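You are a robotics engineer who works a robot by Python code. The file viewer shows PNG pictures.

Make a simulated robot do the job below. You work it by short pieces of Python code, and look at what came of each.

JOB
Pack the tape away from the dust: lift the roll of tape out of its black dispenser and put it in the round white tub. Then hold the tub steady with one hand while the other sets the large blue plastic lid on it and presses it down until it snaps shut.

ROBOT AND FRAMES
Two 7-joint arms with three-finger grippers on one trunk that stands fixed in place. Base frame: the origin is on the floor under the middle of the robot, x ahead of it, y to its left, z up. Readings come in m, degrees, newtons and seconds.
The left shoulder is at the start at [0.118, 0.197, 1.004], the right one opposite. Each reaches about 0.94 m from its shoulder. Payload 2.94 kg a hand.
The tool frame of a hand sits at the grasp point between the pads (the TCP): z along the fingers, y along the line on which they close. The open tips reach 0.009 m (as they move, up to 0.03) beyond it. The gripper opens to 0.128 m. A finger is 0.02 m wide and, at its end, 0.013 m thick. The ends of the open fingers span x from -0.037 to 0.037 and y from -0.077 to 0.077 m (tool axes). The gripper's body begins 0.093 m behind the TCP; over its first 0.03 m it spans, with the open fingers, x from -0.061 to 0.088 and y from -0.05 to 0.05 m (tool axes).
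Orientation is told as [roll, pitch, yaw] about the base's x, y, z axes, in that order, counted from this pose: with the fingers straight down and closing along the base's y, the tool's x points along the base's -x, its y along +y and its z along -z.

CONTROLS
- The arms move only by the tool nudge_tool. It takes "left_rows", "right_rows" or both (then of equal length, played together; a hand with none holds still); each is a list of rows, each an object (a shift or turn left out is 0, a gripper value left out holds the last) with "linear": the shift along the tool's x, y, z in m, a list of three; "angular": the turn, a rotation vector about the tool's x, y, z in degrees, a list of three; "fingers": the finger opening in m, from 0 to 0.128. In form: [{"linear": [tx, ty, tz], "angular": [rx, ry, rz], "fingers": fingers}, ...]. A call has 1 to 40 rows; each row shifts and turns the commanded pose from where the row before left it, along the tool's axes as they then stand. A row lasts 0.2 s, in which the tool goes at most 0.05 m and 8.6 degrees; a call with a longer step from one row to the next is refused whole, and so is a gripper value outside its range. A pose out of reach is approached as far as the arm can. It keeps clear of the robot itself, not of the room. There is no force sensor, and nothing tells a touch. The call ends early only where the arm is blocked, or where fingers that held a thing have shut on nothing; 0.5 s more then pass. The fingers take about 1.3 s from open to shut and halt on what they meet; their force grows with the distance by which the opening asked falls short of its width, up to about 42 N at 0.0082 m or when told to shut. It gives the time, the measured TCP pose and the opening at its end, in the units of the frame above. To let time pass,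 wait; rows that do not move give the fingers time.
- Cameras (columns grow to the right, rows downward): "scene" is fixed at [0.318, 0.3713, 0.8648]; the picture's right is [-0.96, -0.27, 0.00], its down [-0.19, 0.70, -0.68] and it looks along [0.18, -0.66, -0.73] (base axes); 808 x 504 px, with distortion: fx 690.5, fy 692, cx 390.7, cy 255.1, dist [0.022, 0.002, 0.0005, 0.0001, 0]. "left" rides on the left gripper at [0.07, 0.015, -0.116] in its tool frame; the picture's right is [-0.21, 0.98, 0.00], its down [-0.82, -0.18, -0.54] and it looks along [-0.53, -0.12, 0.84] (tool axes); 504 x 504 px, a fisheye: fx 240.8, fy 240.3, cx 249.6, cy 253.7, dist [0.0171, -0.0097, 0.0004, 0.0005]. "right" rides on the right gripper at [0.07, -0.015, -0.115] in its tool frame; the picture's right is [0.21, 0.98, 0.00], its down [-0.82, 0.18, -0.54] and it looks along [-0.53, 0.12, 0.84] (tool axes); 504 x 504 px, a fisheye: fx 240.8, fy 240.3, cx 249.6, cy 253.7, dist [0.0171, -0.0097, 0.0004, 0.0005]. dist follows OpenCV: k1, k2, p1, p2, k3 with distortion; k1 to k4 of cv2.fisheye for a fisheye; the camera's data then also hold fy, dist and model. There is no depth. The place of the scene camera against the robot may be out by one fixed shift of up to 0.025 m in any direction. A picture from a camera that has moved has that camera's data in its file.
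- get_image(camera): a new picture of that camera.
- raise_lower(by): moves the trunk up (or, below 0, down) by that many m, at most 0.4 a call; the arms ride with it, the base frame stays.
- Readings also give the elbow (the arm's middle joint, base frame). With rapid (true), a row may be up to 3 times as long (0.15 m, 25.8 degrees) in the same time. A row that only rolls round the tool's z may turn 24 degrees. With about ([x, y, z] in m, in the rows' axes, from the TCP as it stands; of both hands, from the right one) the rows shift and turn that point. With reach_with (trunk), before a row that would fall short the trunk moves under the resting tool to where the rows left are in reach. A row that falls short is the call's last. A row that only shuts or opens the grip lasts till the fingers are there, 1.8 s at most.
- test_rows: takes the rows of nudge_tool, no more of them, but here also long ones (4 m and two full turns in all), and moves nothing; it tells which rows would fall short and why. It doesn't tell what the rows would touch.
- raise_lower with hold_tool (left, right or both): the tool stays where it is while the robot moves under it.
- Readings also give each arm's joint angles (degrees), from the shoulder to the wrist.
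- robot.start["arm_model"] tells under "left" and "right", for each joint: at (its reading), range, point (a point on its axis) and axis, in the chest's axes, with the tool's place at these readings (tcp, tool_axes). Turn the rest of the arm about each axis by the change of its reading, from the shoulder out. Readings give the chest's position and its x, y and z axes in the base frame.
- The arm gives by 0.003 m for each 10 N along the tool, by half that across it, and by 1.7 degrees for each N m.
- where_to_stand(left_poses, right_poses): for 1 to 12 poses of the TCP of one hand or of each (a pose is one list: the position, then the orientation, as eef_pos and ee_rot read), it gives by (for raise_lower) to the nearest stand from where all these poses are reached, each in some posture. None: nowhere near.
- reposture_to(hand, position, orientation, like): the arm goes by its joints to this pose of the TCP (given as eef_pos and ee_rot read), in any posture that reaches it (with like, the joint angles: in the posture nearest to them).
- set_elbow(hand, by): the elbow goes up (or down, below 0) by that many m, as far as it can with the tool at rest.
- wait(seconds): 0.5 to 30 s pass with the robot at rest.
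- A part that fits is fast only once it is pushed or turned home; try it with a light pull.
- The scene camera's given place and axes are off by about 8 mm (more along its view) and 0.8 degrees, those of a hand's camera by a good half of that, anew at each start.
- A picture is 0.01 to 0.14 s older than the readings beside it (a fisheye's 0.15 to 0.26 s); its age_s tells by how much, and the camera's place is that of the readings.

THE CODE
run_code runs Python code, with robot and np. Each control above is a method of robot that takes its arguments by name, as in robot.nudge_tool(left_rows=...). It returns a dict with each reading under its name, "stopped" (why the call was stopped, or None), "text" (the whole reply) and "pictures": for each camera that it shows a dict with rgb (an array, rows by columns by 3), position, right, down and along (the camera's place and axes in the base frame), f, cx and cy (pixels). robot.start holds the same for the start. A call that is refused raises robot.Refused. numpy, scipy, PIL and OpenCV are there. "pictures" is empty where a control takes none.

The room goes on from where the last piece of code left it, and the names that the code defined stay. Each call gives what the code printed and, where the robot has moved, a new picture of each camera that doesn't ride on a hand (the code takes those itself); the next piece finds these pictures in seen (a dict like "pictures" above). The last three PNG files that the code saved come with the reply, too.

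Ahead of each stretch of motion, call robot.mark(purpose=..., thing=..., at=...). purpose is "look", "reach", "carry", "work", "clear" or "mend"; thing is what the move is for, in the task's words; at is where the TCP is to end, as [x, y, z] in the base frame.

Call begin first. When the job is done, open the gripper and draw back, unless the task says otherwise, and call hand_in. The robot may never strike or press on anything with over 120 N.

Request:
begin()

```text
The code runs in /workdir/runs/start0.
clock: 0.0
left_eef_pos: [0.4097, 0.056, 0.5094]
left_ee_rot: [0.0, 0.0, 0.0]
left_opening: 0.128
left_joint angles: [34.9, 2.3, -14.2, 118.4, -2.8, -114.1, 22.7]
left_elbow: [0.1127, 0.1835, 0.6395]
right_eef_pos: [0.4146, -0.2579, 0.5034]
right_ee_rot: [0.0, 0.1, 0.0]
right_opening: 0.1278
right_joint angles: [31.5, 55.5, -18.7, 120.6, 43.8, -89.0, 43.8]
right_elbow: [0.1597, -0.4745, 0.7682]
trunk travel left (down, up): [-0.221, 0.326]
chest position: [0.0899, -0.0006, 1.0214]
chest axes: [[0.7824, 0.0002, -0.6228], [-0.0002, 1.0, 0.0], [0.6228, 0.0001, 0.7824]]
at 0 s; pictures: scene
```

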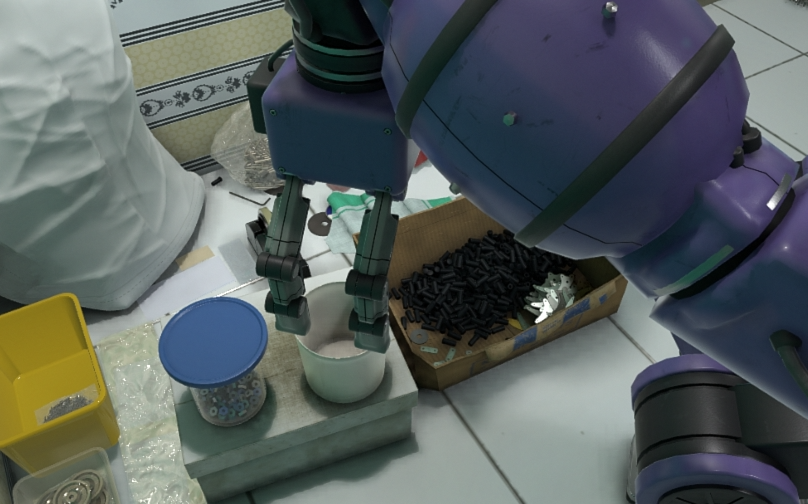

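```python
from PIL import Image
import cv2, json
def save(p,name,scale=2):
    im=Image.fromarray(p['rgb']); im=im.resize((im.width*scale,im.height*scale),Image.LANCZOS); im.save(name)
P0={}
for c in ['scene','left','right']:
    r=robot.get_image(camera=c); p=r['pictures'][c]; P0[c]=p
    save(p,c+'.png'); print(c,{k:v for k,v in p.items() if k!='rgb'})
print(robot.start['text'])
print(robot.start['arm_model'])
```

```text
scene {'position': array([0.318 , 0.3713, 0.8648]), 'right': array([-0.964 , -0.2658,  0.    ]), 'down': array([-0.1943,  0.7046, -0.6825]), 'along': array([ 0.1814, -0.658 , -0.7308]), 'f': 690.5, 'cx': 390.7, 'cy': 255.1, 'fy': 692.0, 'dist': array([0.022 , 0.002 , 0.0005, 0.0001, 0.    ]), 'model': 'radial', 'age_s': 0.085}
left {'position': array([0.3395, 0.0718, 0.6255]), 'right': array([2.136e-01, 9.769e-01, 6.000e-04]), 'down': array([ 0.8224, -0.1802,  0.5396]), 'along': array([ 0.5273, -0.1148, -0.8419]), 'f': 240.8, 'cx': 249.6, 'cy': 253.7, 'fy': 240.3, 'dist': array([ 0.0171, -0.0097,  0.0004,  0.0005]), 'model': 'fisheye', 'age_s': 0.222}
right {'position': array([ 0.3452, -0.2736,  0.618 ]), 'right': array([-2.157e-01,  9.765e-01, -2.000e-04]), 'down': array([0.8212, 0.1815, 0.5409]), 'along': array([ 0.5283,  0.1165, -0.841 ]), 'f': 240.8, 'cx': 249.6, 'cy': 253.7, 'fy': 240.3, 'dist': array([ 0.0171, -0.0097,  0.0004,  0.0005]), 'model': 'fisheye', 'age_s': 0.208}
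clock: 0.0
left_eef_pos: [0.4097, 0.056, 0.5094]
left_ee_rot: [0.0, 0.0, 0.0]
left_opening: 0.128
left_joint angles: [34.9, 2.3, -14.2, 118.4, -2.8, -114.1, 22.7]
left_elbow: [0.1127, 0.1835, 0.6395]
right_eef_pos: [0.4146, -0.2579, 0.5034]
right_ee_rot: [0.0, 0.1, 0.0]
right_opening: 0.1278
right_joint angles: [31.5, 55.5, -18.7, 120.6, 43.8, -89.0, 43.8]
right_elbow: [0.1597, -0.4745, 0.7682]
trunk travel left (down, up): [-0.221, 0.326]
chest position: [0.0899, -0.0006, 1.0214]
chest axes: [[0.7824, 0.0002, -0.6228], [-0.0002, 1.0, 0.0], [0.6228, 0.0001, 0.7824]]
{'left': {'at': [34.88, 2.3, -14.25, 118.4, -2.84, -114.09, 22.7], 'range': [[-66.0, 170.0], [-23.0, 147.0], [-147.0, 147.0], [2.0, 144.0], [-164.0, 164.0], [-115.0, 115.0], [-172.0, 172.0]], 'point': [[0.02, 0.1256, 0.0], [0.0323, 0.1974, 0.0037], [0.0927, 0.1962, -0.0873], [0.2572, 0.1807, -0.2837], [0.3272, 0.1365, -0.2084], [0.4197, 0.056, -0.0155], [0.454, 0.056, -0.0586]], 'axis': [[0.0, -0.9553, -0.2955], [0.8204, -0.169, 0.5463], [-0.5526, 0.0111, 0.8334], [-0.3443, -0.9137, -0.2161], [-0.4048, 0.3521, -0.8439], [-0.3018, -0.9226, -0.2402], [-0.6227, 0.0, 0.7824]], 'slides': [False, False, False, False, False, False, False], 'tcp': [0.5679, 0.056, -0.2018], 'tool_axes': [[-0.7824, -0.0002, -0.6227], [-0.0002, 1.0, -0.0001], [0.6227, 0.0, -0.7824]]}, 'right': {'at': [31.5, 55.49, -18.71, 120.56, 43.76, -88.96, 43.76], 'range': [[-66.0, 170.0], [-23.0, 147.0], [-147.0, 147.0], [2.0, 144.0], [-164.0, 164.0], [-115.0, 115.0], [-172.0, 172.0]], 'point': [[0.02, -0.1256, 0.0], [0.0313, -0.1976, 0.003], [0.0761, -0.2839, -0.0468], [0.209, -0.4746, -0.1556], [0.2965, -0.4162, -0.1173], [0.4282, -0.2582, -0.0178], [0.4625, -0.2582, -0.0608]], 'axis': [[0.0, -0.9553, 0.2955], [-0.8526, -0.1544, -0.4992], [0.4101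, -0.7898, -0.4561], [-0.0332, -0.5127, 0.8579], [0.5764, 0.6915, 0.4355], [0.5407, -0.7223, 0.4312], [0.6231, -0.0004, -0.7822]], 'slides': [False, False, False, False, False, False, False], 'tcp': [0.5765, -0.2583, -0.2039], 'tool_axes': [[-0.7822, 0.0001, -0.6231], [0.0004, 1.0, -0.0003], [0.6231, -0.0004, -0.7822]]}}
at 0 s; pictures: scene.png, left.png, right.png
```

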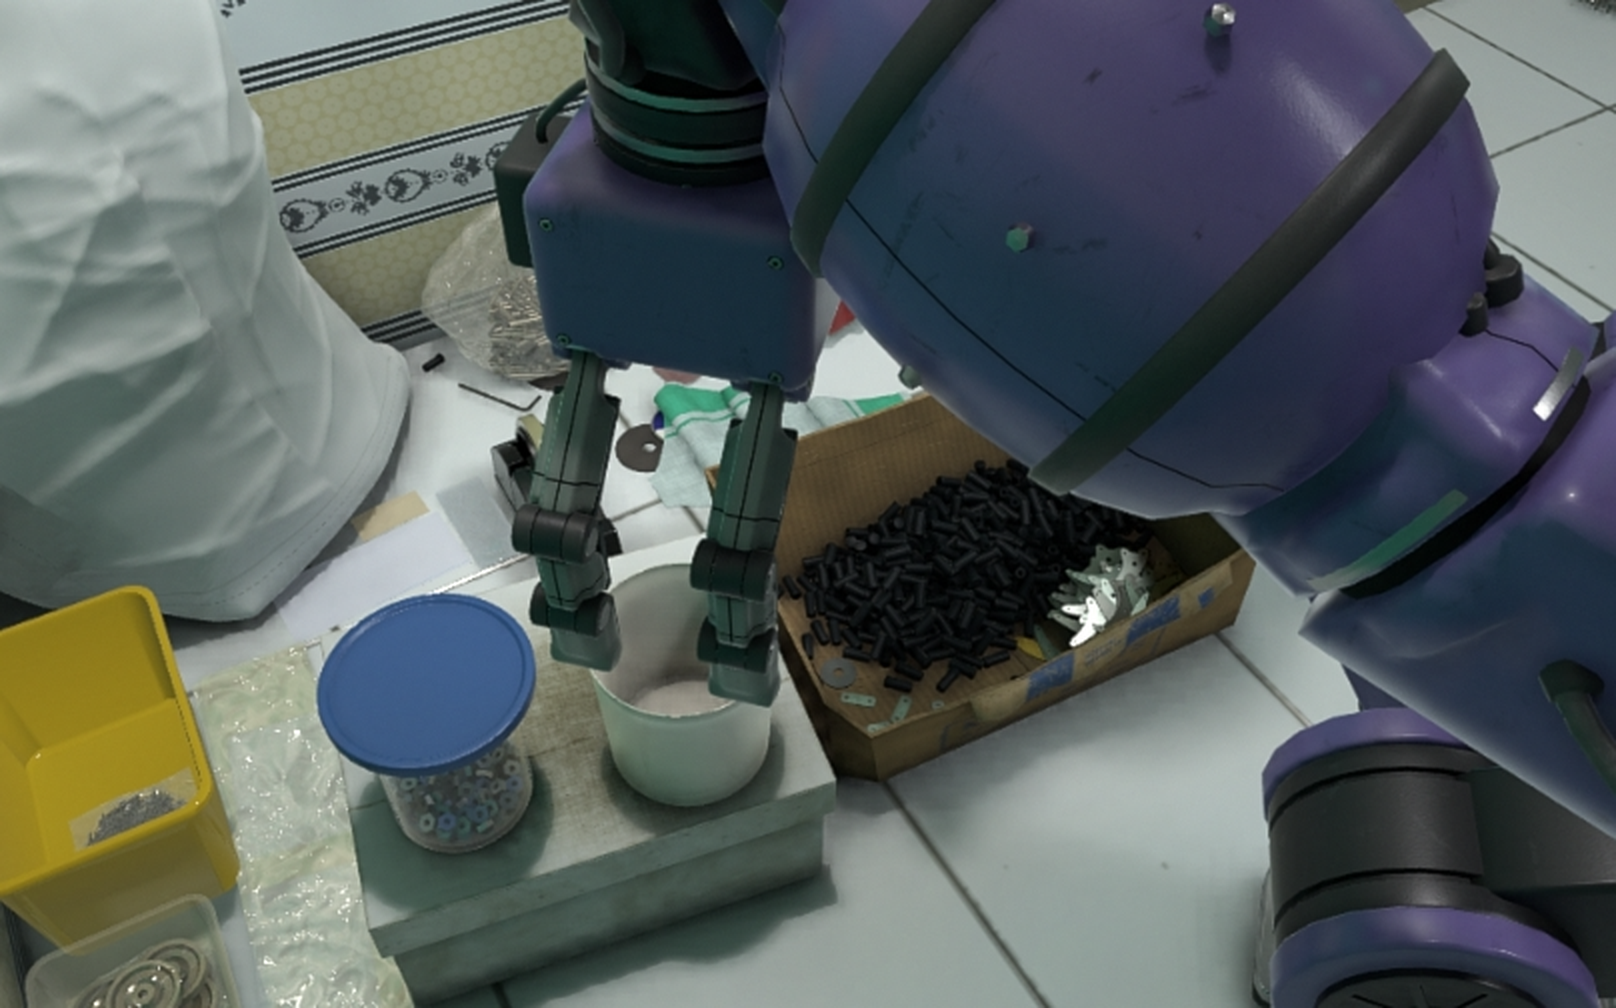

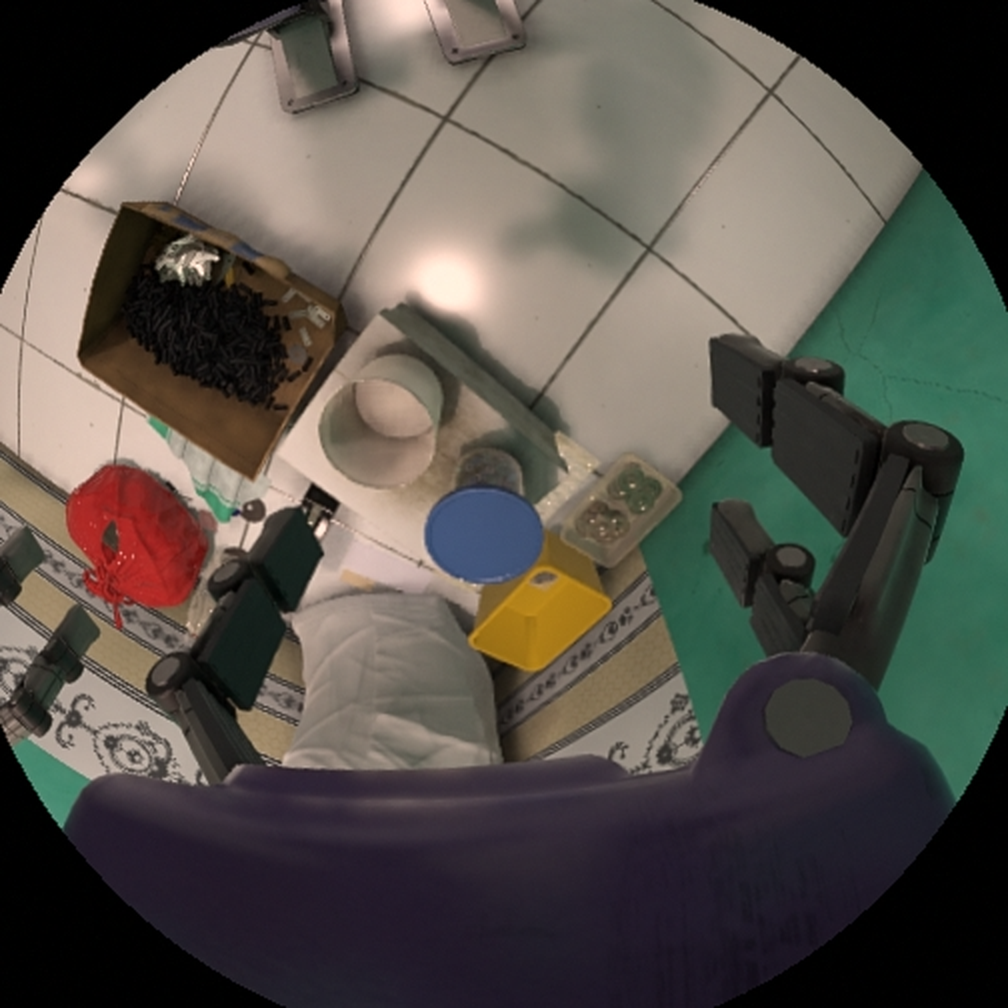

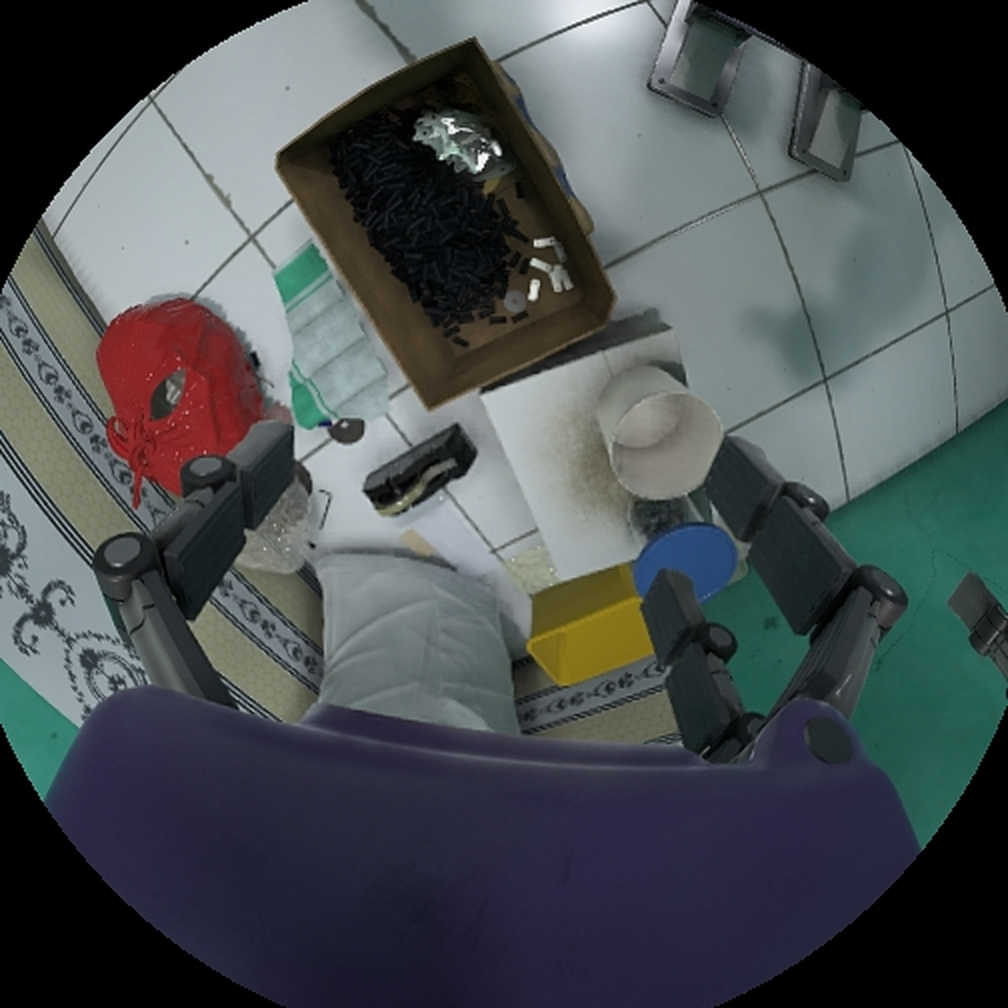

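```python
from scipy.spatial.transform import Rotation as Rot
from scipy.optimize import least_squares
def K(p): return np.array([[p['f'],0,p['cx']],[0,p['fy'],p['cy']],[0,0,1.]])
def RC(p):
    M=np.stack([p['right'],p['down'],p['along']],1)
    U,_,Vt=np.linalg.svd(M); return U@Vt
def ray(p,uv):
    uv=np.array(uv,float).reshape(-1,1,2)
    if p['model']=='fisheye': n=cv2.fisheye.undistortPoints(uv,K(p),np.array(p['dist']))
    else: n=cv2.undistortPoints(uv,K(p),np.array(p['dist']))
    n=n.reshape(-1,2); d=np.c_[n,np.ones(len(n))]@RC(p).T
    return d/np.linalg.norm(d,axis=1,keepdims=True)
def proj(p,X):
    X=np.array(X,float).reshape(-1,3); c=(X-p['position'])@RC(p)
    if p['model']=='fisheye':
        r=np.hypot(c[:,0],c[:,1]); th=np.arctan2(r,c[:,2]); k=p['dist']
        td=th*(1+k[0]*th**2+k[1]*th**4+k[2]*th**6+k[3]*th**8); s=td/np.maximum(r,1e-9)
        return np.c_[p['f']*c[:,0]*s+p['cx'],p['fy']*c[:,1]*s+p['cy']]
    o,_=cv2.projectPoints(c,np.zeros(3),np.zeros(3),K(p),np.array(p['dist'])); return o.reshape(-1,2)
def onz(p,uv,z):
    d=ray(p,uv); t=(z-p['position'][2])/d[:,2]; return p['position']+d*t[:,None]
def tri(*obs):
    A=np.zeros((3,3));b=np.zeros(3);L=[]
    for p,uv in obs:
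        d=ray(p,uv)[0];M=np.eye(3)-np.outer(d,d);A+=M;b+=M@p['position'];L.append((M,p['position']))
    X=np.linalg.solve(A,b); return X,[round(float(np.linalg.norm(M@(X-o))),4) for M,o in L]
def crop(p,box,name,scale=6,pts=None,gamma=1.0,grid=10,curves=None):
    x0,y0,x1,y1=box
    a=p['rgb'][y0:y1,x0:x1].astype(float)/255
    a=(a**gamma*255).astype(np.uint8)
    a=cv2.resize(a,None,fx=scale,fy=scale,interpolation=cv2.INTER_CUBIC)
    a=np.ascontiguousarray(a)
    f=lambda u,v:(int(round((u-x0+.5)*scale)),int(round((v-y0+.5)*scale)))
    if grid:
        for u in range((x0//grid+1)*grid,x1,grid):
            q=f(u,y0);cv2.line(a,(q[0],0),(q[0],8),(255,255,0),1)
            if u%(2*grid)==0: cv2.putText(a,str(u),(q[0]-12,20),cv2.FONT_HERSHEY_SIMPLEX,.4,(255,255,0),1)
        for v in range((y0//grid+1)*grid,y1,grid):
            q=f(x0,v);cv2.line(a,(0,q[1]),(8,q[1]),(255,255,0),1)
            if v%(2*grid)==0: cv2.putText(a,str(v),(10,q[1]+4),cv2.FONT_HERSHEY_SIMPLEX,.4,(255,255,0),1)
    if pts is not None:
        for u,v in pts: cv2.circle(a,f(u,v),2,(255,0,0),-1)
    if curves is not None:
        cols=[(255,0,0),(0,255,0),(255,0,255),(0,255,255),(255,160,0)]
        for i,c in enumerate(curves):
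            for u,v in proj(p,c): cv2.circle(a,f(u,v),1,cols[i%5],-1)
    Image.fromarray(a).save(name)
crop(P0['scene'],(140,180,440,460),'a.png',4)
crop(P0['left'],(130,140,300,310),'b.png',6)
crop(P0['right'],(165,155,385,315),'c.png',6)
```

```text
at 0 s; pictures: a.png, b.png, c.png
```

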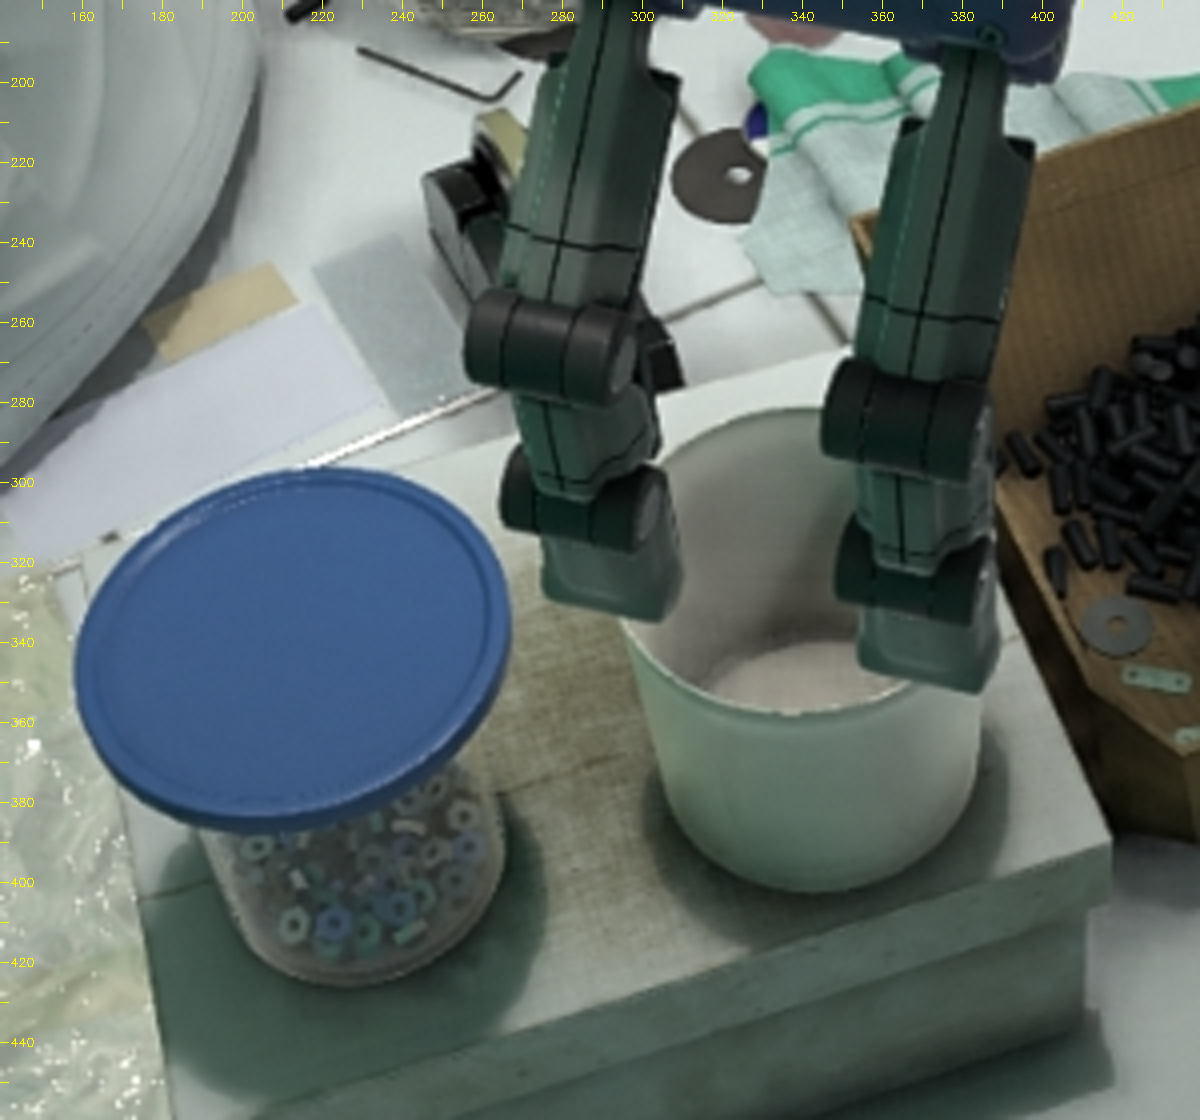

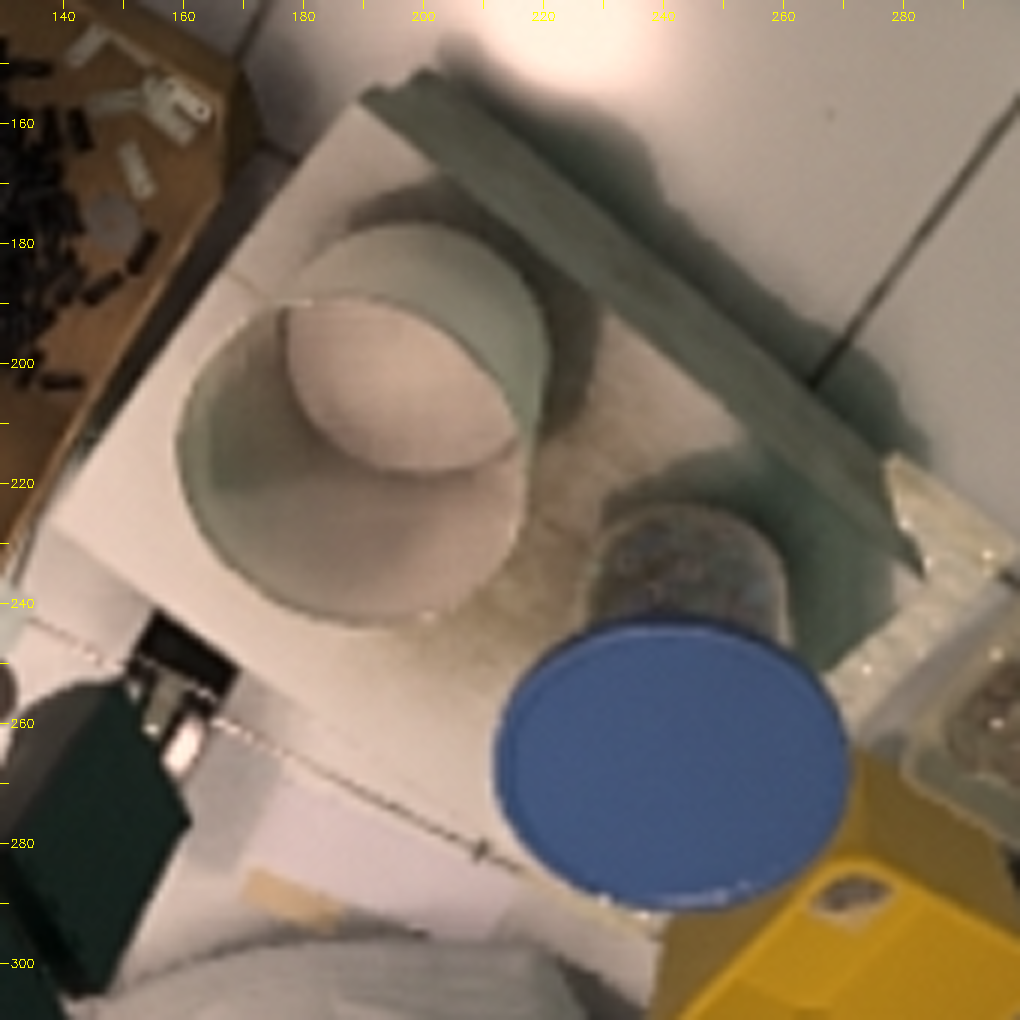

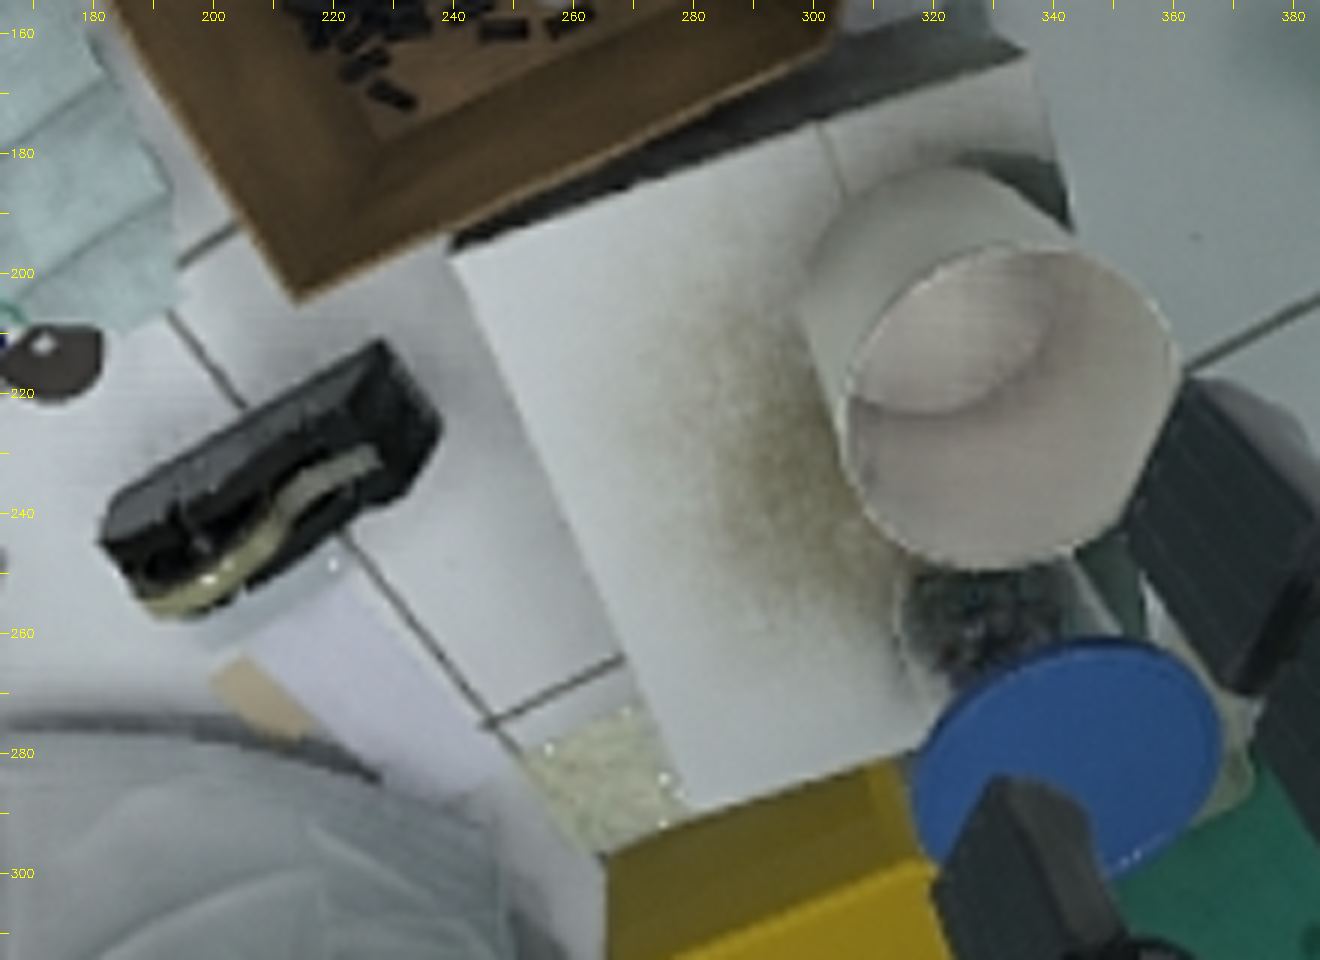

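```python
def cp(pts,o,s): return np.array(pts,float)/s-.5+np.array(o)
cS=lambda q:cp(q,(140,180),4); cL=lambda q:cp(q,(130,140),6); cR=lambda q:cp(q,(165,155),6)
def fitc(obs,x0,fix=None):
    def res(x):
        o=[]
        for p,uv in obs:
            X=onz(p,uv,x[2]); o+=list(np.hypot(X[:,0]-x[0],X[:,1]-x[1])-x[3])
        if fix:
            for k,v in fix.items(): o.append(100*(x[k]-v))
        return np.array(o)
    s=least_squares(res,x0); return s.x.round(4),round(float(np.sqrt(np.mean(s.fun**2))),4)
S,L,R=P0['scene'],P0['left'],P0['right']
tL=cL([(178,440),(200,365),(270,308),(345,292),(430,315),(495,380),(528,460),(510,550),(430,617),(350,626),(260,590),(200,520)])
tR=cR([(845,400),(870,335),(930,275),(1010,245),(1090,255),(1150,300),(1182,370),(1100,535),(1000,570),(920,555),(860,500)])
tS=cS([(625,625),(660,670),(720,703),(800,714),(870,702),(680,450),(740,418),(810,408)])
print('tub LR',fitc([(L,tL),(R,tR)],[.45,-.05,.2,.05]))
print('tub all',fitc([(L,tL),(R,tR),(S,tS)],[.45,-.05,.2,.05]))
lL=cL([(495,760),(520,690),(590,637),(670,624),(760,645),(830,700),(852,770),(820,850),(760,895),(680,911),(590,893),(520,835)])
lR=cR([(912,790),(935,725),(1000,670),(1090,645),(1170,665),(1222,740),(1195,820),(1130,868),(925,850)])
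lS=cS([(76,660),(110,570),(200,495),(320,467),(430,490),(495,555),(511,620),(470,715),(380,790),(260,818),(160,790),(95,730)])
print('lid LR',fitc([(L,lL),(R,lR)],[.55,.05,.2,.05]))
print('lid all',fitc([(L,lL),(R,lR),(S,lS)],[.55,.05,.2,.05]))
print('corner near right',tri((L,cL([(360,100)])),(R,cR([(1028,55)]))),tri((L,cL([(360,100)])),(R,cR([(1028,55)])),(S,cS([(1110,838)]))))
print('corner far right',tri((L,cL([(48,520)])),(R,cR([(450,253)]))))
print('washer',tri((S,cS([(738,175)])),(R,cR([(45,343)]))))
print('disp bottom corners',onz(R,cR([(383,340),(110,500)]),0))
print('tape',tri((S,cS([(490,118)])),(R,cR([(160,606)]))))
# top-down rectified views
def rect(p,z,xr=(0.2,0.95),yr=(-0.55,0.3),res=0.001):
    xs=np.arange(xr[1],xr[0],-res); ys=np.arange(yr[1],yr[0],-res)
    X,Y=np.meshgrid(xs,ys,indexing='ij'); uv=proj(p,np.c_[X.ravel(),Y.ravel(),np.full(X.size,z)]).astype(np.float32)
    a=cv2.remap(p['rgb'],uv[:,0].reshape(X.shape),uv[:,1].reshape(X.shape),cv2.INTER_CUBIC)
    a=np.ascontiguousarray(a)
    st=0.1 if res>=0.001 else 0.02
    for x in np.arange(np.ceil(xr[0]/st)*st,xr[1],st):
        i=int(round((xr[1]-x)/res)); cv2.putText(a,'%.2f'%x,(0,i),0,.4,(255,0,0))
        for y in np.arange(np.ceil(yr[0]/st)*st,yr[1],st):
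            j=int(round((yr[1]-y)/res)); cv2.drawMarker(a,(j,i),(255,0,0),0,5); cv2.putText(a,'%.2f'%y,(j-15,12),0,.4,(255,0,0))
    return a
Image.fromarray(rect(R,0)).save('a.png');Image.fromarray(rect(L,0)).save('b.png');Image.fromarray(rect(S,0)).save('c.png')
```

```text
tub LR (array([ 0.4914, -0.0782,  0.2227,  0.0569]), 0.0018)
tub all (array([ 0.4901, -0.0815,  0.2344,  0.0566]), 0.0063)
lid LR (array([ 0.6174, -0.0049,  0.2357,  0.0601]), 0.0017)
lid all (array([ 0.6182, -0.0099,  0.2434,  0.0597]), 0.0068)
corner near right (array([ 0.39394868, -0.07093638,  0.1108314 ]), [0.0021, 0.0021]) (array([ 0.39785093, -0.07459657,  0.12894505]), [0.0114, 0.0047, 0.0129])
corner far right (array([ 0.52008982, -0.25756156,  0.1129594 ]), [0.0012, 0.0012])
washer (array([ 0.65125928, -0.43536265,  0.00903418]), [0.0127, 0.0127])
disp bottom corners [[ 0.60899321 -0.27580513  0.        ]
 [ 0.7212169  -0.39593282  0.        ]]
tape (array([ 0.72323671, -0.35292729,  0.09906683]), [0.0112, 0.0112])
at 0 s; pictures: a.png, b.png, c.png
```

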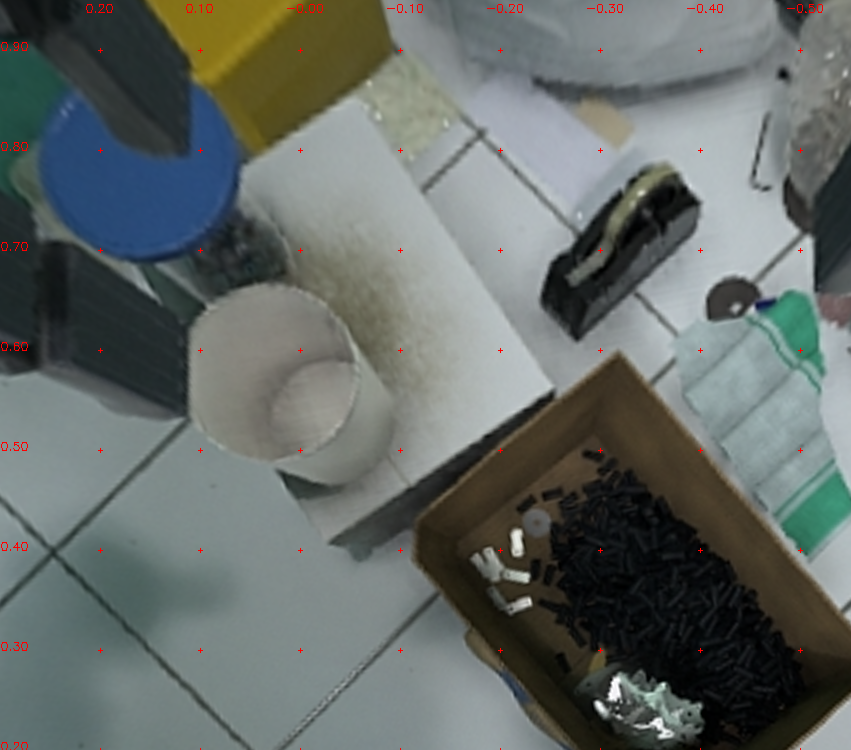

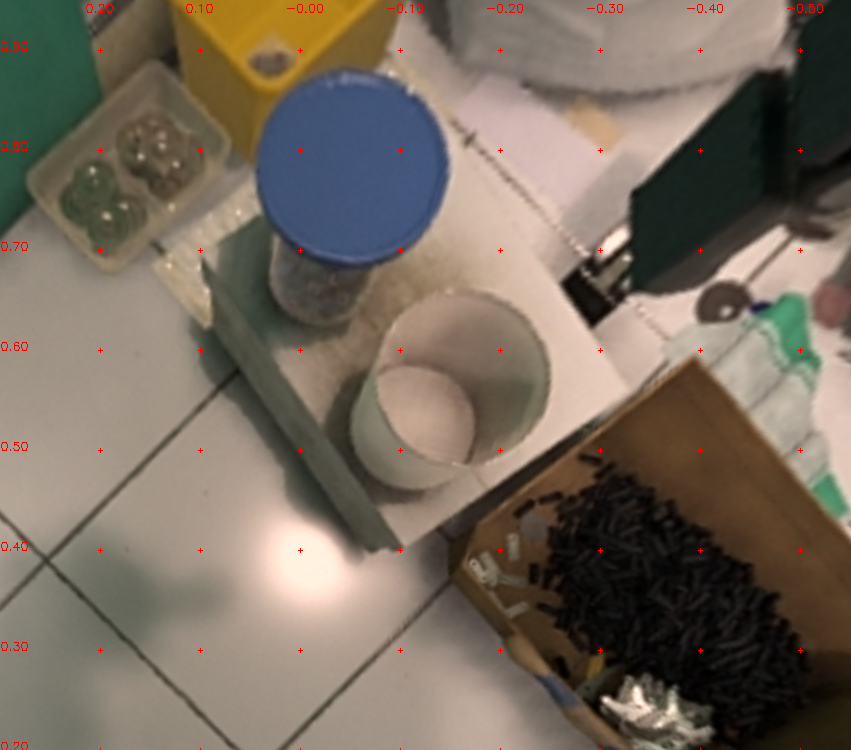

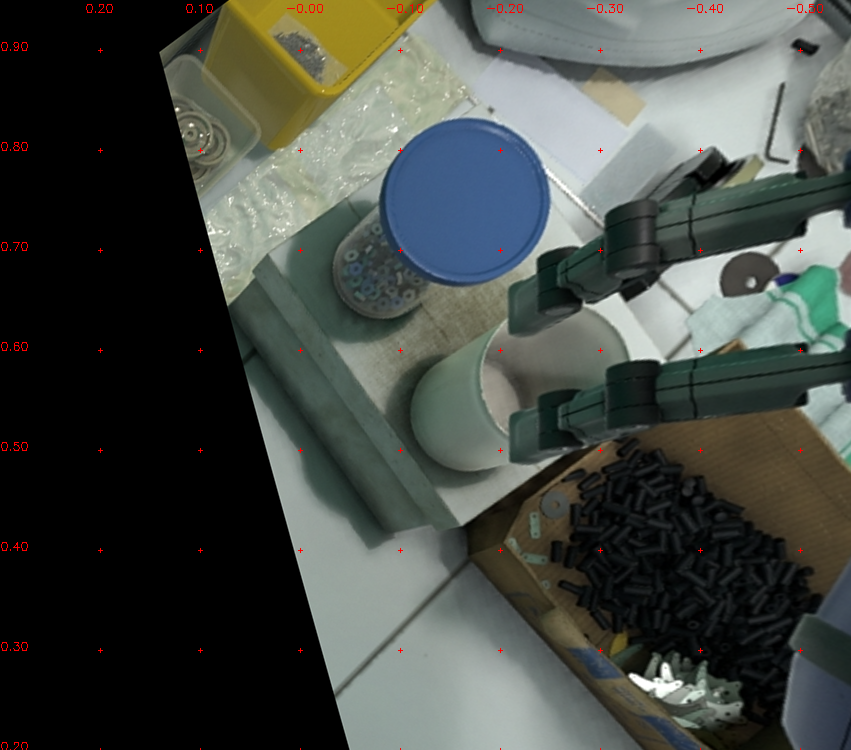

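```python
R0=np.diag([-1.,1,-1])
def rpy2R(e): return Rot.from_euler('xyz',e,degrees=True).as_matrix()@R0
def R2rpy(M): return Rot.from_matrix(M@R0.T).as_euler('xyz',degrees=True)
def side(az,down):
    # fingers point toward azimuth az, 'down' degrees below horizontal, camera side up
    return rpy2R([0,-(90-down),az])
def w(l=None,r=None):
    kw={}
    if l: kw['left_poses']=[list(map(float,q)) for q in l]
    if r: kw['right_poses']=[list(map(float,q)) for q in r]
    return robot.where_to_stand(**kw)['text']
print(w(r=[[.70,-.345,.08,0,0,-47]]))
print(w(r=[[.70,-.345,.08,0,-15,-47]]))
print(w(r=[[.49,-.078,.175,0,0,-20]]))
for az in (30,60,90):
  for dn in (10,25,40):
    print(az,dn,w(r=[[.49,-.078,.16,*R2rpy(side(az,dn))]]))
print(w(l=[[.617,-.005,.235,0,0,-30],[.49,-.078,.22,0,0,-30]]))
h=lambda q:np.array(q,float)/2-.25
print('box far-left top corner',tri((L,h((254,481))),(R,h((429,411)))))
print('box near-left top',tri((L,h((335,346))),(R,h((607,322)))))
print('box',tri((L,h((78,355))),(R,h((276,163)))))
print('yellow',tri((L,h((468,642))),(R,h((526,645)))),tri((L,h((535,671))),(R,h((560,685)))))
crop(R,(170,200,250,270),'a.png',12,gamma=.6)
crop(S,(230,190,320,290),'b.png',10,gamma=.6)
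```

```text
by: None
by: None
by: -0.2
30 10 by: -0.2
30 25 by: -0.2
30 40 by: -0.2
60 10 by: -0.2
60 25 by: -0.2
60 40 by: -0.2
90 10 by: None
90 25 by: -0.2
90 40 by: -0.2
by: None
box far-left top corner (array([ 0.55133882, -0.30917752,  0.11206598]), [0.0018, 0.0018])
box near-left top (array([ 0.41446603, -0.13844142,  0.09302737]), [0.0014, 0.0014])
box (array([ 0.29343126, -0.52027103,  0.11018703]), [0.0064, 0.0064])
yellow (array([ 0.91102036, -0.10518661,  0.10426135]), [0.0026, 0.0026]) (array([ 1.02049709, -0.01298338,  0.0950486 ]), [0.0012, 0.0012])
at 0 s; pictures: scene, a.png, b.png
```

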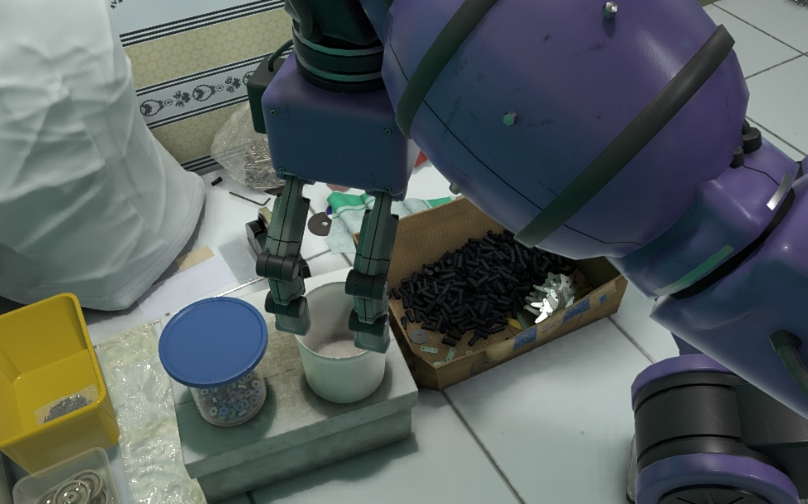

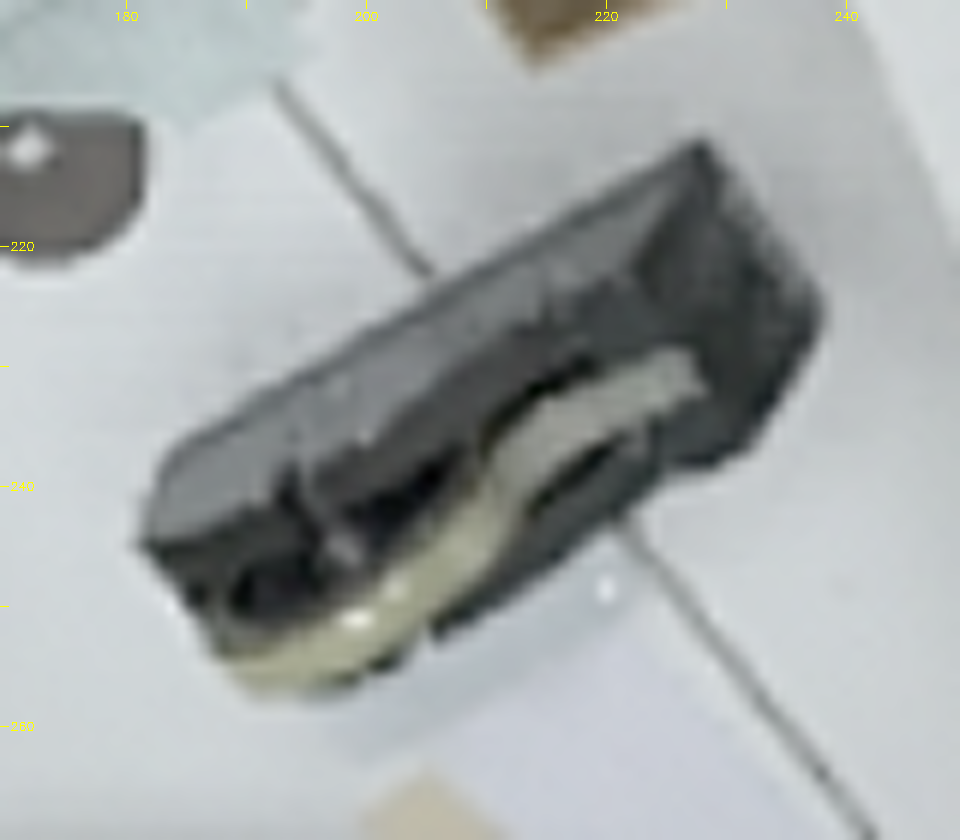

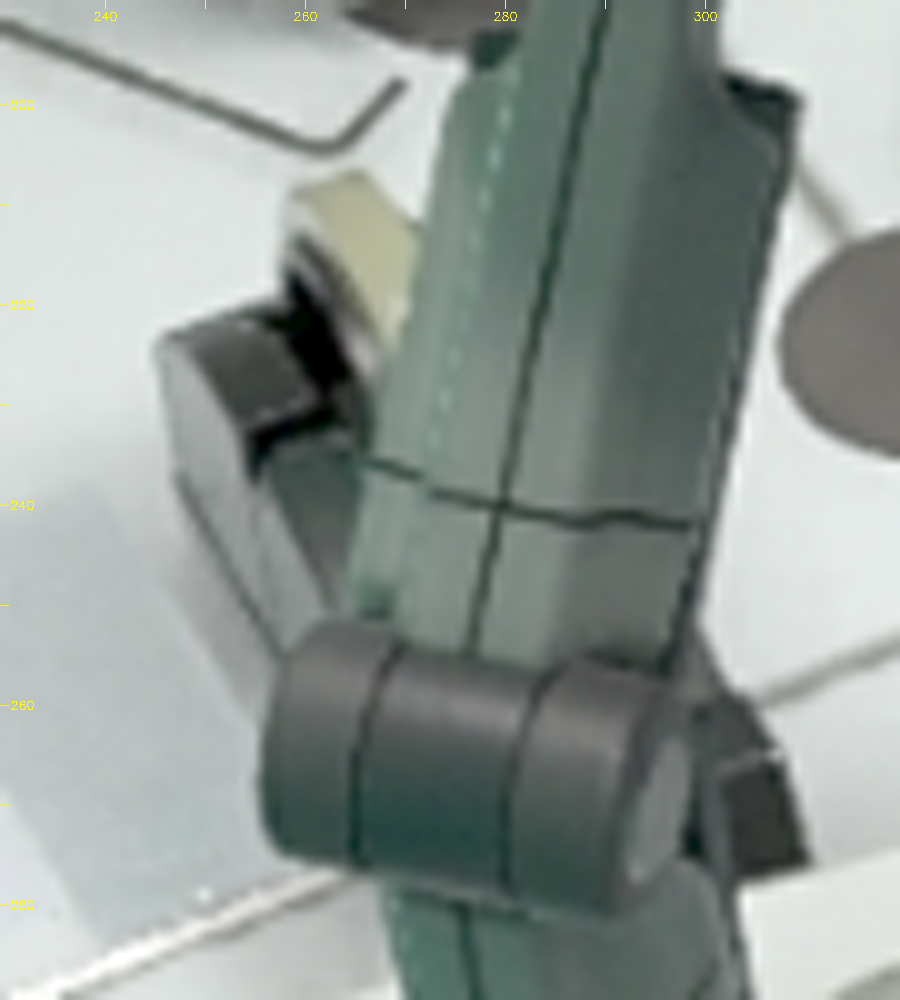

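```python
import time
t=time.time()
for x in (.55,.6,.65,.68):
    print(x,[w(r=[[x,-.335,z,0,0,-47]]) for z in (.08,.12,.2)],w(r=[[x,-.335,.08,0,0,133]]))
for pt in (-10,-20,-30,-45):
    print(pt,w(r=[[.69,-.335,.08,0,pt,-47]]))
for yaw in (-90,-60,-30,0,30,60,90):
    print(yaw,w(l=[[.617,-.005,.235,0,0,yaw]]),w(l=[[.49,-.078,.22,0,0,yaw]]))
print(time.time()-t)
```

```text
0.55 ['by: -0.2', 'by: -0.2', 'by: -0.2'] by: -0.2
0.6 ['by: -0.2', 'by: -0.2', 'by: -0.2'] by: -0.2
0.65 ['by: None', 'by: -0.2', 'by: -0.2'] by: None
0.68 ['by: None', 'by: None', 'by: -0.2'] by: None
-10 by: None
-20 by: None
-30 by: None
-45 by: None
-90 by: None by: None
-60 by: None by: -0.2
-30 by: -0.2 by: None
0 by: -0.1 by: None
30 by: -0.2 by: None
60 by: -0.2 by: None
90 by: -0.2 by: None
1.7714004516601562
at 0 s; pictures: scene
```

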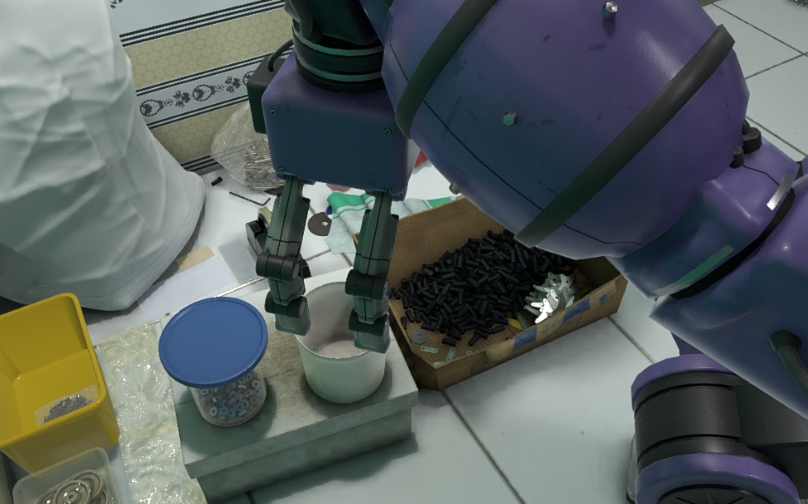

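```python
ST=dict(robot.start)
def upd(r):
    global ST
    if 'left_eef_pos' in r or 'right_eef_pos' in r: ST={**ST,**r}
    return r
def pose(h): return np.array(ST[h+'_eef_pos'],float),rpy2R(ST[h+'_ee_rot'])
def to_rows(p0,R_0,ps,Rs,fing=None):
    rows=[];p,M=p0,R_0
    for i,(q,N) in enumerate(zip(ps,Rs)):
        row={'linear':(M.T@(q-p)).tolist(),'angular':Rot.from_matrix(M.T@N).as_rotvec(degrees=True).tolist()}
        if fing is not None and fing[i] is not None: row['fingers']=float(fing[i])
        rows.append(row);p,M=q,N
    return rows
def ease(n):
    t=np.arange(1,n+1)/n
    return t if n<3 else 0.5*t+0.5*(3*t**2-2*t**3)
def slerp(A,B,s): return A@Rot.from_rotvec(s*Rot.from_matrix(A.T@B).as_rotvec()).as_matrix()
def line(h,q,N=None,n=None,f=None,start=None,v=.035,wv=6):
    p,M=start if start is not None else pose(h); q=np.array(q,float); N=M if N is None else N
    if n is None: n=int(max(1,np.ceil(np.linalg.norm(q-p)/v),np.ceil(np.degrees(Rot.from_matrix(M.T@N).magnitude())/wv)))
    s=ease(n)
    return to_rows(p,M,[p+(q-p)*k for k in s],[slerp(M,N,k) for k in s],[f]+[None]*(n-1))
AM=robot.start['arm_model']
def fk(h,q,chest=None):
    m=AM[h]; T=np.eye(4); pts=[]
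    for i in range(7):
        a=np.array(m['axis'][i]);a=a/np.linalg.norm(a);pt=np.array(m['point'][i])
        pts.append(T[:3,:3]@pt+T[:3,3])
        M=Rot.from_rotvec(a*np.radians(q[i]-m['at'][i])).as_matrix();A=np.eye(4);A[:3,:3]=M;A[:3,3]=pt-M@pt;T=T@A
    c,C=chest if chest is not None else (np.array(ST['chest position']),np.array(ST['chest axes']).T)
    return c+C@(T[:3,:3]@np.array(m['tcp'])+T[:3,3]),C@T[:3,:3]@np.array(m['tool_axes']).T,[c+C@x for x in pts]
print([k for k in ST])
print(fk('right',ST['right_joint angles'])[:2])
rr=line('right',[.655,-.300,.43],rpy2R([0,-20,-47]),n=10)
lr=line('left',[.60,.13,.56],rpy2R([0,0,15]),n=10)
print(robot.test_rows(left_rows=lr,right_rows=rr)['text'])
for pt in (0,-15,-30):
    print(pt,robot.test_rows(right_rows=line('right',[.69,-.335,.09],rpy2R([0,pt,-47]),n=1))['text'])
```

```text
['stopped', 'text', 'clock', 'left_eef_pos', 'left_ee_rot', 'left_opening', 'left_joint angles', 'left_elbow', 'right_eef_pos', 'right_ee_rot', 'right_opening', 'right_joint angles', 'right_elbow', 'trunk travel left (down, up)', 'chest position', 'chest axes', 'pictures', 'arm_model']
(array([ 0.41384993, -0.25868804,  0.50305227]), array([[-1.00006002e+00,  2.36150571e-04, -1.04885920e-04],
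       [ 1.91470854e-04,  1.00000010e+00, -1.41917873e-04],
       [ 1.04886336e-04, -2.72153797e-04, -1.00006008e+00]]))
left hand would fall short: row 6, 7, 8, 9, 10 (row 6: the arm would meet the robot's body; short by 0.016 m and 1.0 degrees; another posture of the arm reaches the last pose; with reach_with the robot looks for a place from which the rows are in reach)
0 right hand would fall short: row 1 (row 1: the arm is stretched; short by 0.192 m and 18.0 degrees; the last pose is in reach with the trunk moved by -0.2 m; with reach_with the robot looks for a place from which the rows are in reach)
-15 right hand would fall short: row 1 (row 1: the arm is stretched; short by 0.168 m and 16.0 degrees; the last pose is in reach with the trunk moved by -0.2 m; with reach_with the robot looks for a place from which the rows are in reach)
-30 right hand would fall short: row 1 (row 1: the arm is stretched; short by 0.155 m and 17.0 degrees; the last pose is in reach with the trunk moved by -0.15 m; with reach_with the robot looks for a place from which the rows are in reach)
at 0 s; pictures: scene
```

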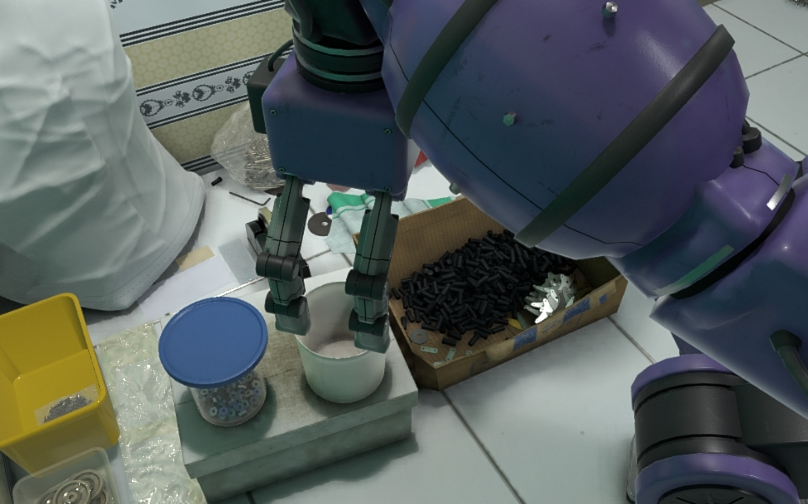

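```python
for q,e in [([.60,.13,.56],[0,-15,15]),([.60,.13,.56],[0,-10,0]),([.60,.13,.54],[0,0,0]),([.60,.13,.56],[0,0,-15]),([.60,.13,.55],[0,0,30]),([.60,.13,.56],[0,-20,0])]:
    print(q,e,robot.test_rows(left_rows=line('left',q,rpy2R(e),n=10))['text'])
print(robot.test_rows(right_rows=line('right',[.672,-.318,.43],rpy2R([0,-10,-47]),n=10))['text'])
for z in (.07,.08):
  for pt in (0,-10):
    print(z,pt,robot.test_rows(right_rows=line('right',[.705,-.345,z],rpy2R([0,pt,-47]),n=1))['text'])
```

```text
[0.6, 0.13, 0.56] [0, -15, 15] left hand would fall short: row 9, 10 (row 9: the arm would meet the robot's body; short by 0.018 m and 2.0 degrees; the last pose is in reach with the trunk moved by 0.05 m; with reach_with the robot looks for a place from which the rows are in reach)
[0.6, 0.13, 0.56] [0, -10, 0] left hand would fall short: row 8, 9, 10 (row 8: the arm would meet the robot's body; short by 0.021 m and 1.0 degrees; the last pose is in reach with the trunk moved by -0.05 m; with reach_with the robot looks for a place from which the rows are in reach)
[0.6, 0.13, 0.54] [0, 0, 0] left hand would fall short: row 6, 7, 8, 9, 10 (row 6: the arm would meet the robot's body; short by 0.006 m and 0.0 degrees; another posture of the arm reaches the last pose; with reach_with the robot looks for a place from which the rows are in reach)
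[0.6, 0.13, 0.56] [0, 0, -15] left hand would fall short: row 6, 7, 8, 9, 10 (row 6: the arm would meet the robot's body; short by 0.016 m and 1.0 degrees; another posture of the arm reaches the last pose; with reach_with the robot looks for a place from which the rows are in reach)
[0.6, 0.13, 0.55] [0, 0, 30] left hand would fall short: row 6, 7, 8, 9, 10 (row 6: the arm would meet the robot's body; short by 0.011 m and 2.0 degrees; the last pose is in reach with the trunk moved by -0.05 m; with reach_with the robot looks for a place from which the rows are in reach)
[0.6, 0.13, 0.56] [0, -20, 0] every row is in reach
every row is in reach
0.07 0 right hand would fall short: row 1 (row 1: the arm is stretched; short by 0.218 m and 19.0 degrees; no clear posture reaches the last pose from here; with reach_with the robot looks for a place from which the rows are in reach)
0.07 -10 right hand would fall short: row 1 (row 1: the arm is stretched; short by 0.204 m and 18.0 degrees; the last pose is in reach with the trunk moved by -0.2 m; with reach_with the robot looks for a place from which the rows are in reach)
0.08 0 right hand would fall short: row 1 (row 1: the arm is stretched; short by 0.21 m and 19.0 degrees; no clear posture reaches the last pose from here; with reach_with the robot looks for a place from which the rows are in reach)
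0.08 -10 right hand would fall short: row 1 (row 1: the arm is stretched; short by 0.195 m and 18.0 degrees; the last pose is in reach with the trunk moved by -0.2 m; with reach_with the robot looks for a place from which the rows are in reach)
at 0 s; pictures: scene
```

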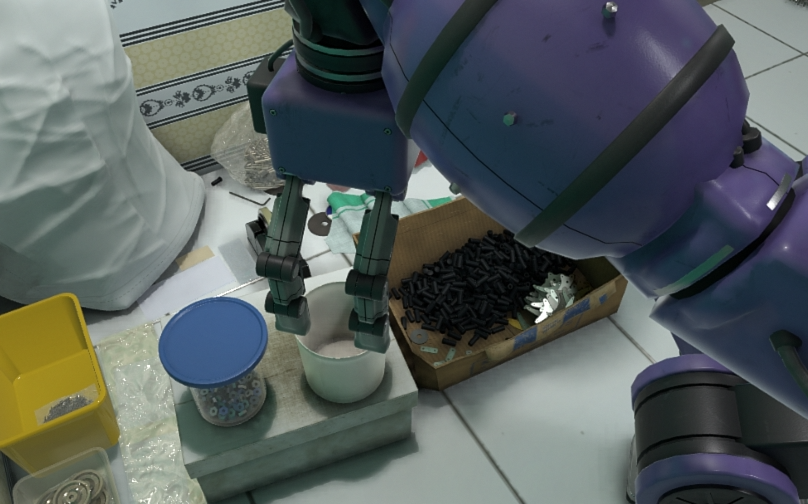

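```python
HIST=[]
def snap(cams=('scene','left','right')):
    o={}
    for c in cams:
        r=upd(robot.get_image(camera=c)); p=r['pictures'][c]; p['name']=c; o[c]=p
        if c!='scene': p['tool']=pose(c)
    HIST.append(o); return o
for c in P0:
    P0[c]['name']=c
    if c!='scene': P0[c]['tool']=pose(c)
robot.mark(purpose='reach',thing='roll of tape',at=[.415,-.258,.293])
r=upd(robot.raise_lower(by=-0.21)); print(r['text'])
P1=snap(); save(P1['left'],'left.png'); save(P1['right'],'right.png')
```

```text
clock: 1.4
left_eef_pos: [0.4094, 0.0547, 0.4455]
left_ee_rot: [0.0, 0.0, 0.0]
left_opening: 0.128
left_joint angles: [36.0, 2.6, -14.7, 121.9, -4.0, -115.2, 22.8]
left_elbow: [0.1199, 0.1806, 0.5707]
left hand out of reach, approached as far as the arm can: row 1 (row 1: the arm would meet the robot's body; short by 0.145 m and 0.0 degrees)
right_eef_pos: [0.4144, -0.2582, 0.4377]
right_ee_rot: [0.0, 0.1, 0.0]
right_opening: 0.1278
right_joint angles: [31.2, 56.8, -16.6, 124.1, 43.2, -89.2, 45.1]
right_elbow: [0.1625, -0.4789, 0.7022]
trunk travel left (down, up): [-0.156, 0.391]
chest position: [0.1107, -0.0012, 0.9512]
chest axes: [[0.7414, 0.0, -0.6711], [0.0, 1.0, 0.0], [0.6711, 0.0, 0.7414]]
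at 1 s; pictures: scene, left.png, right.png
```

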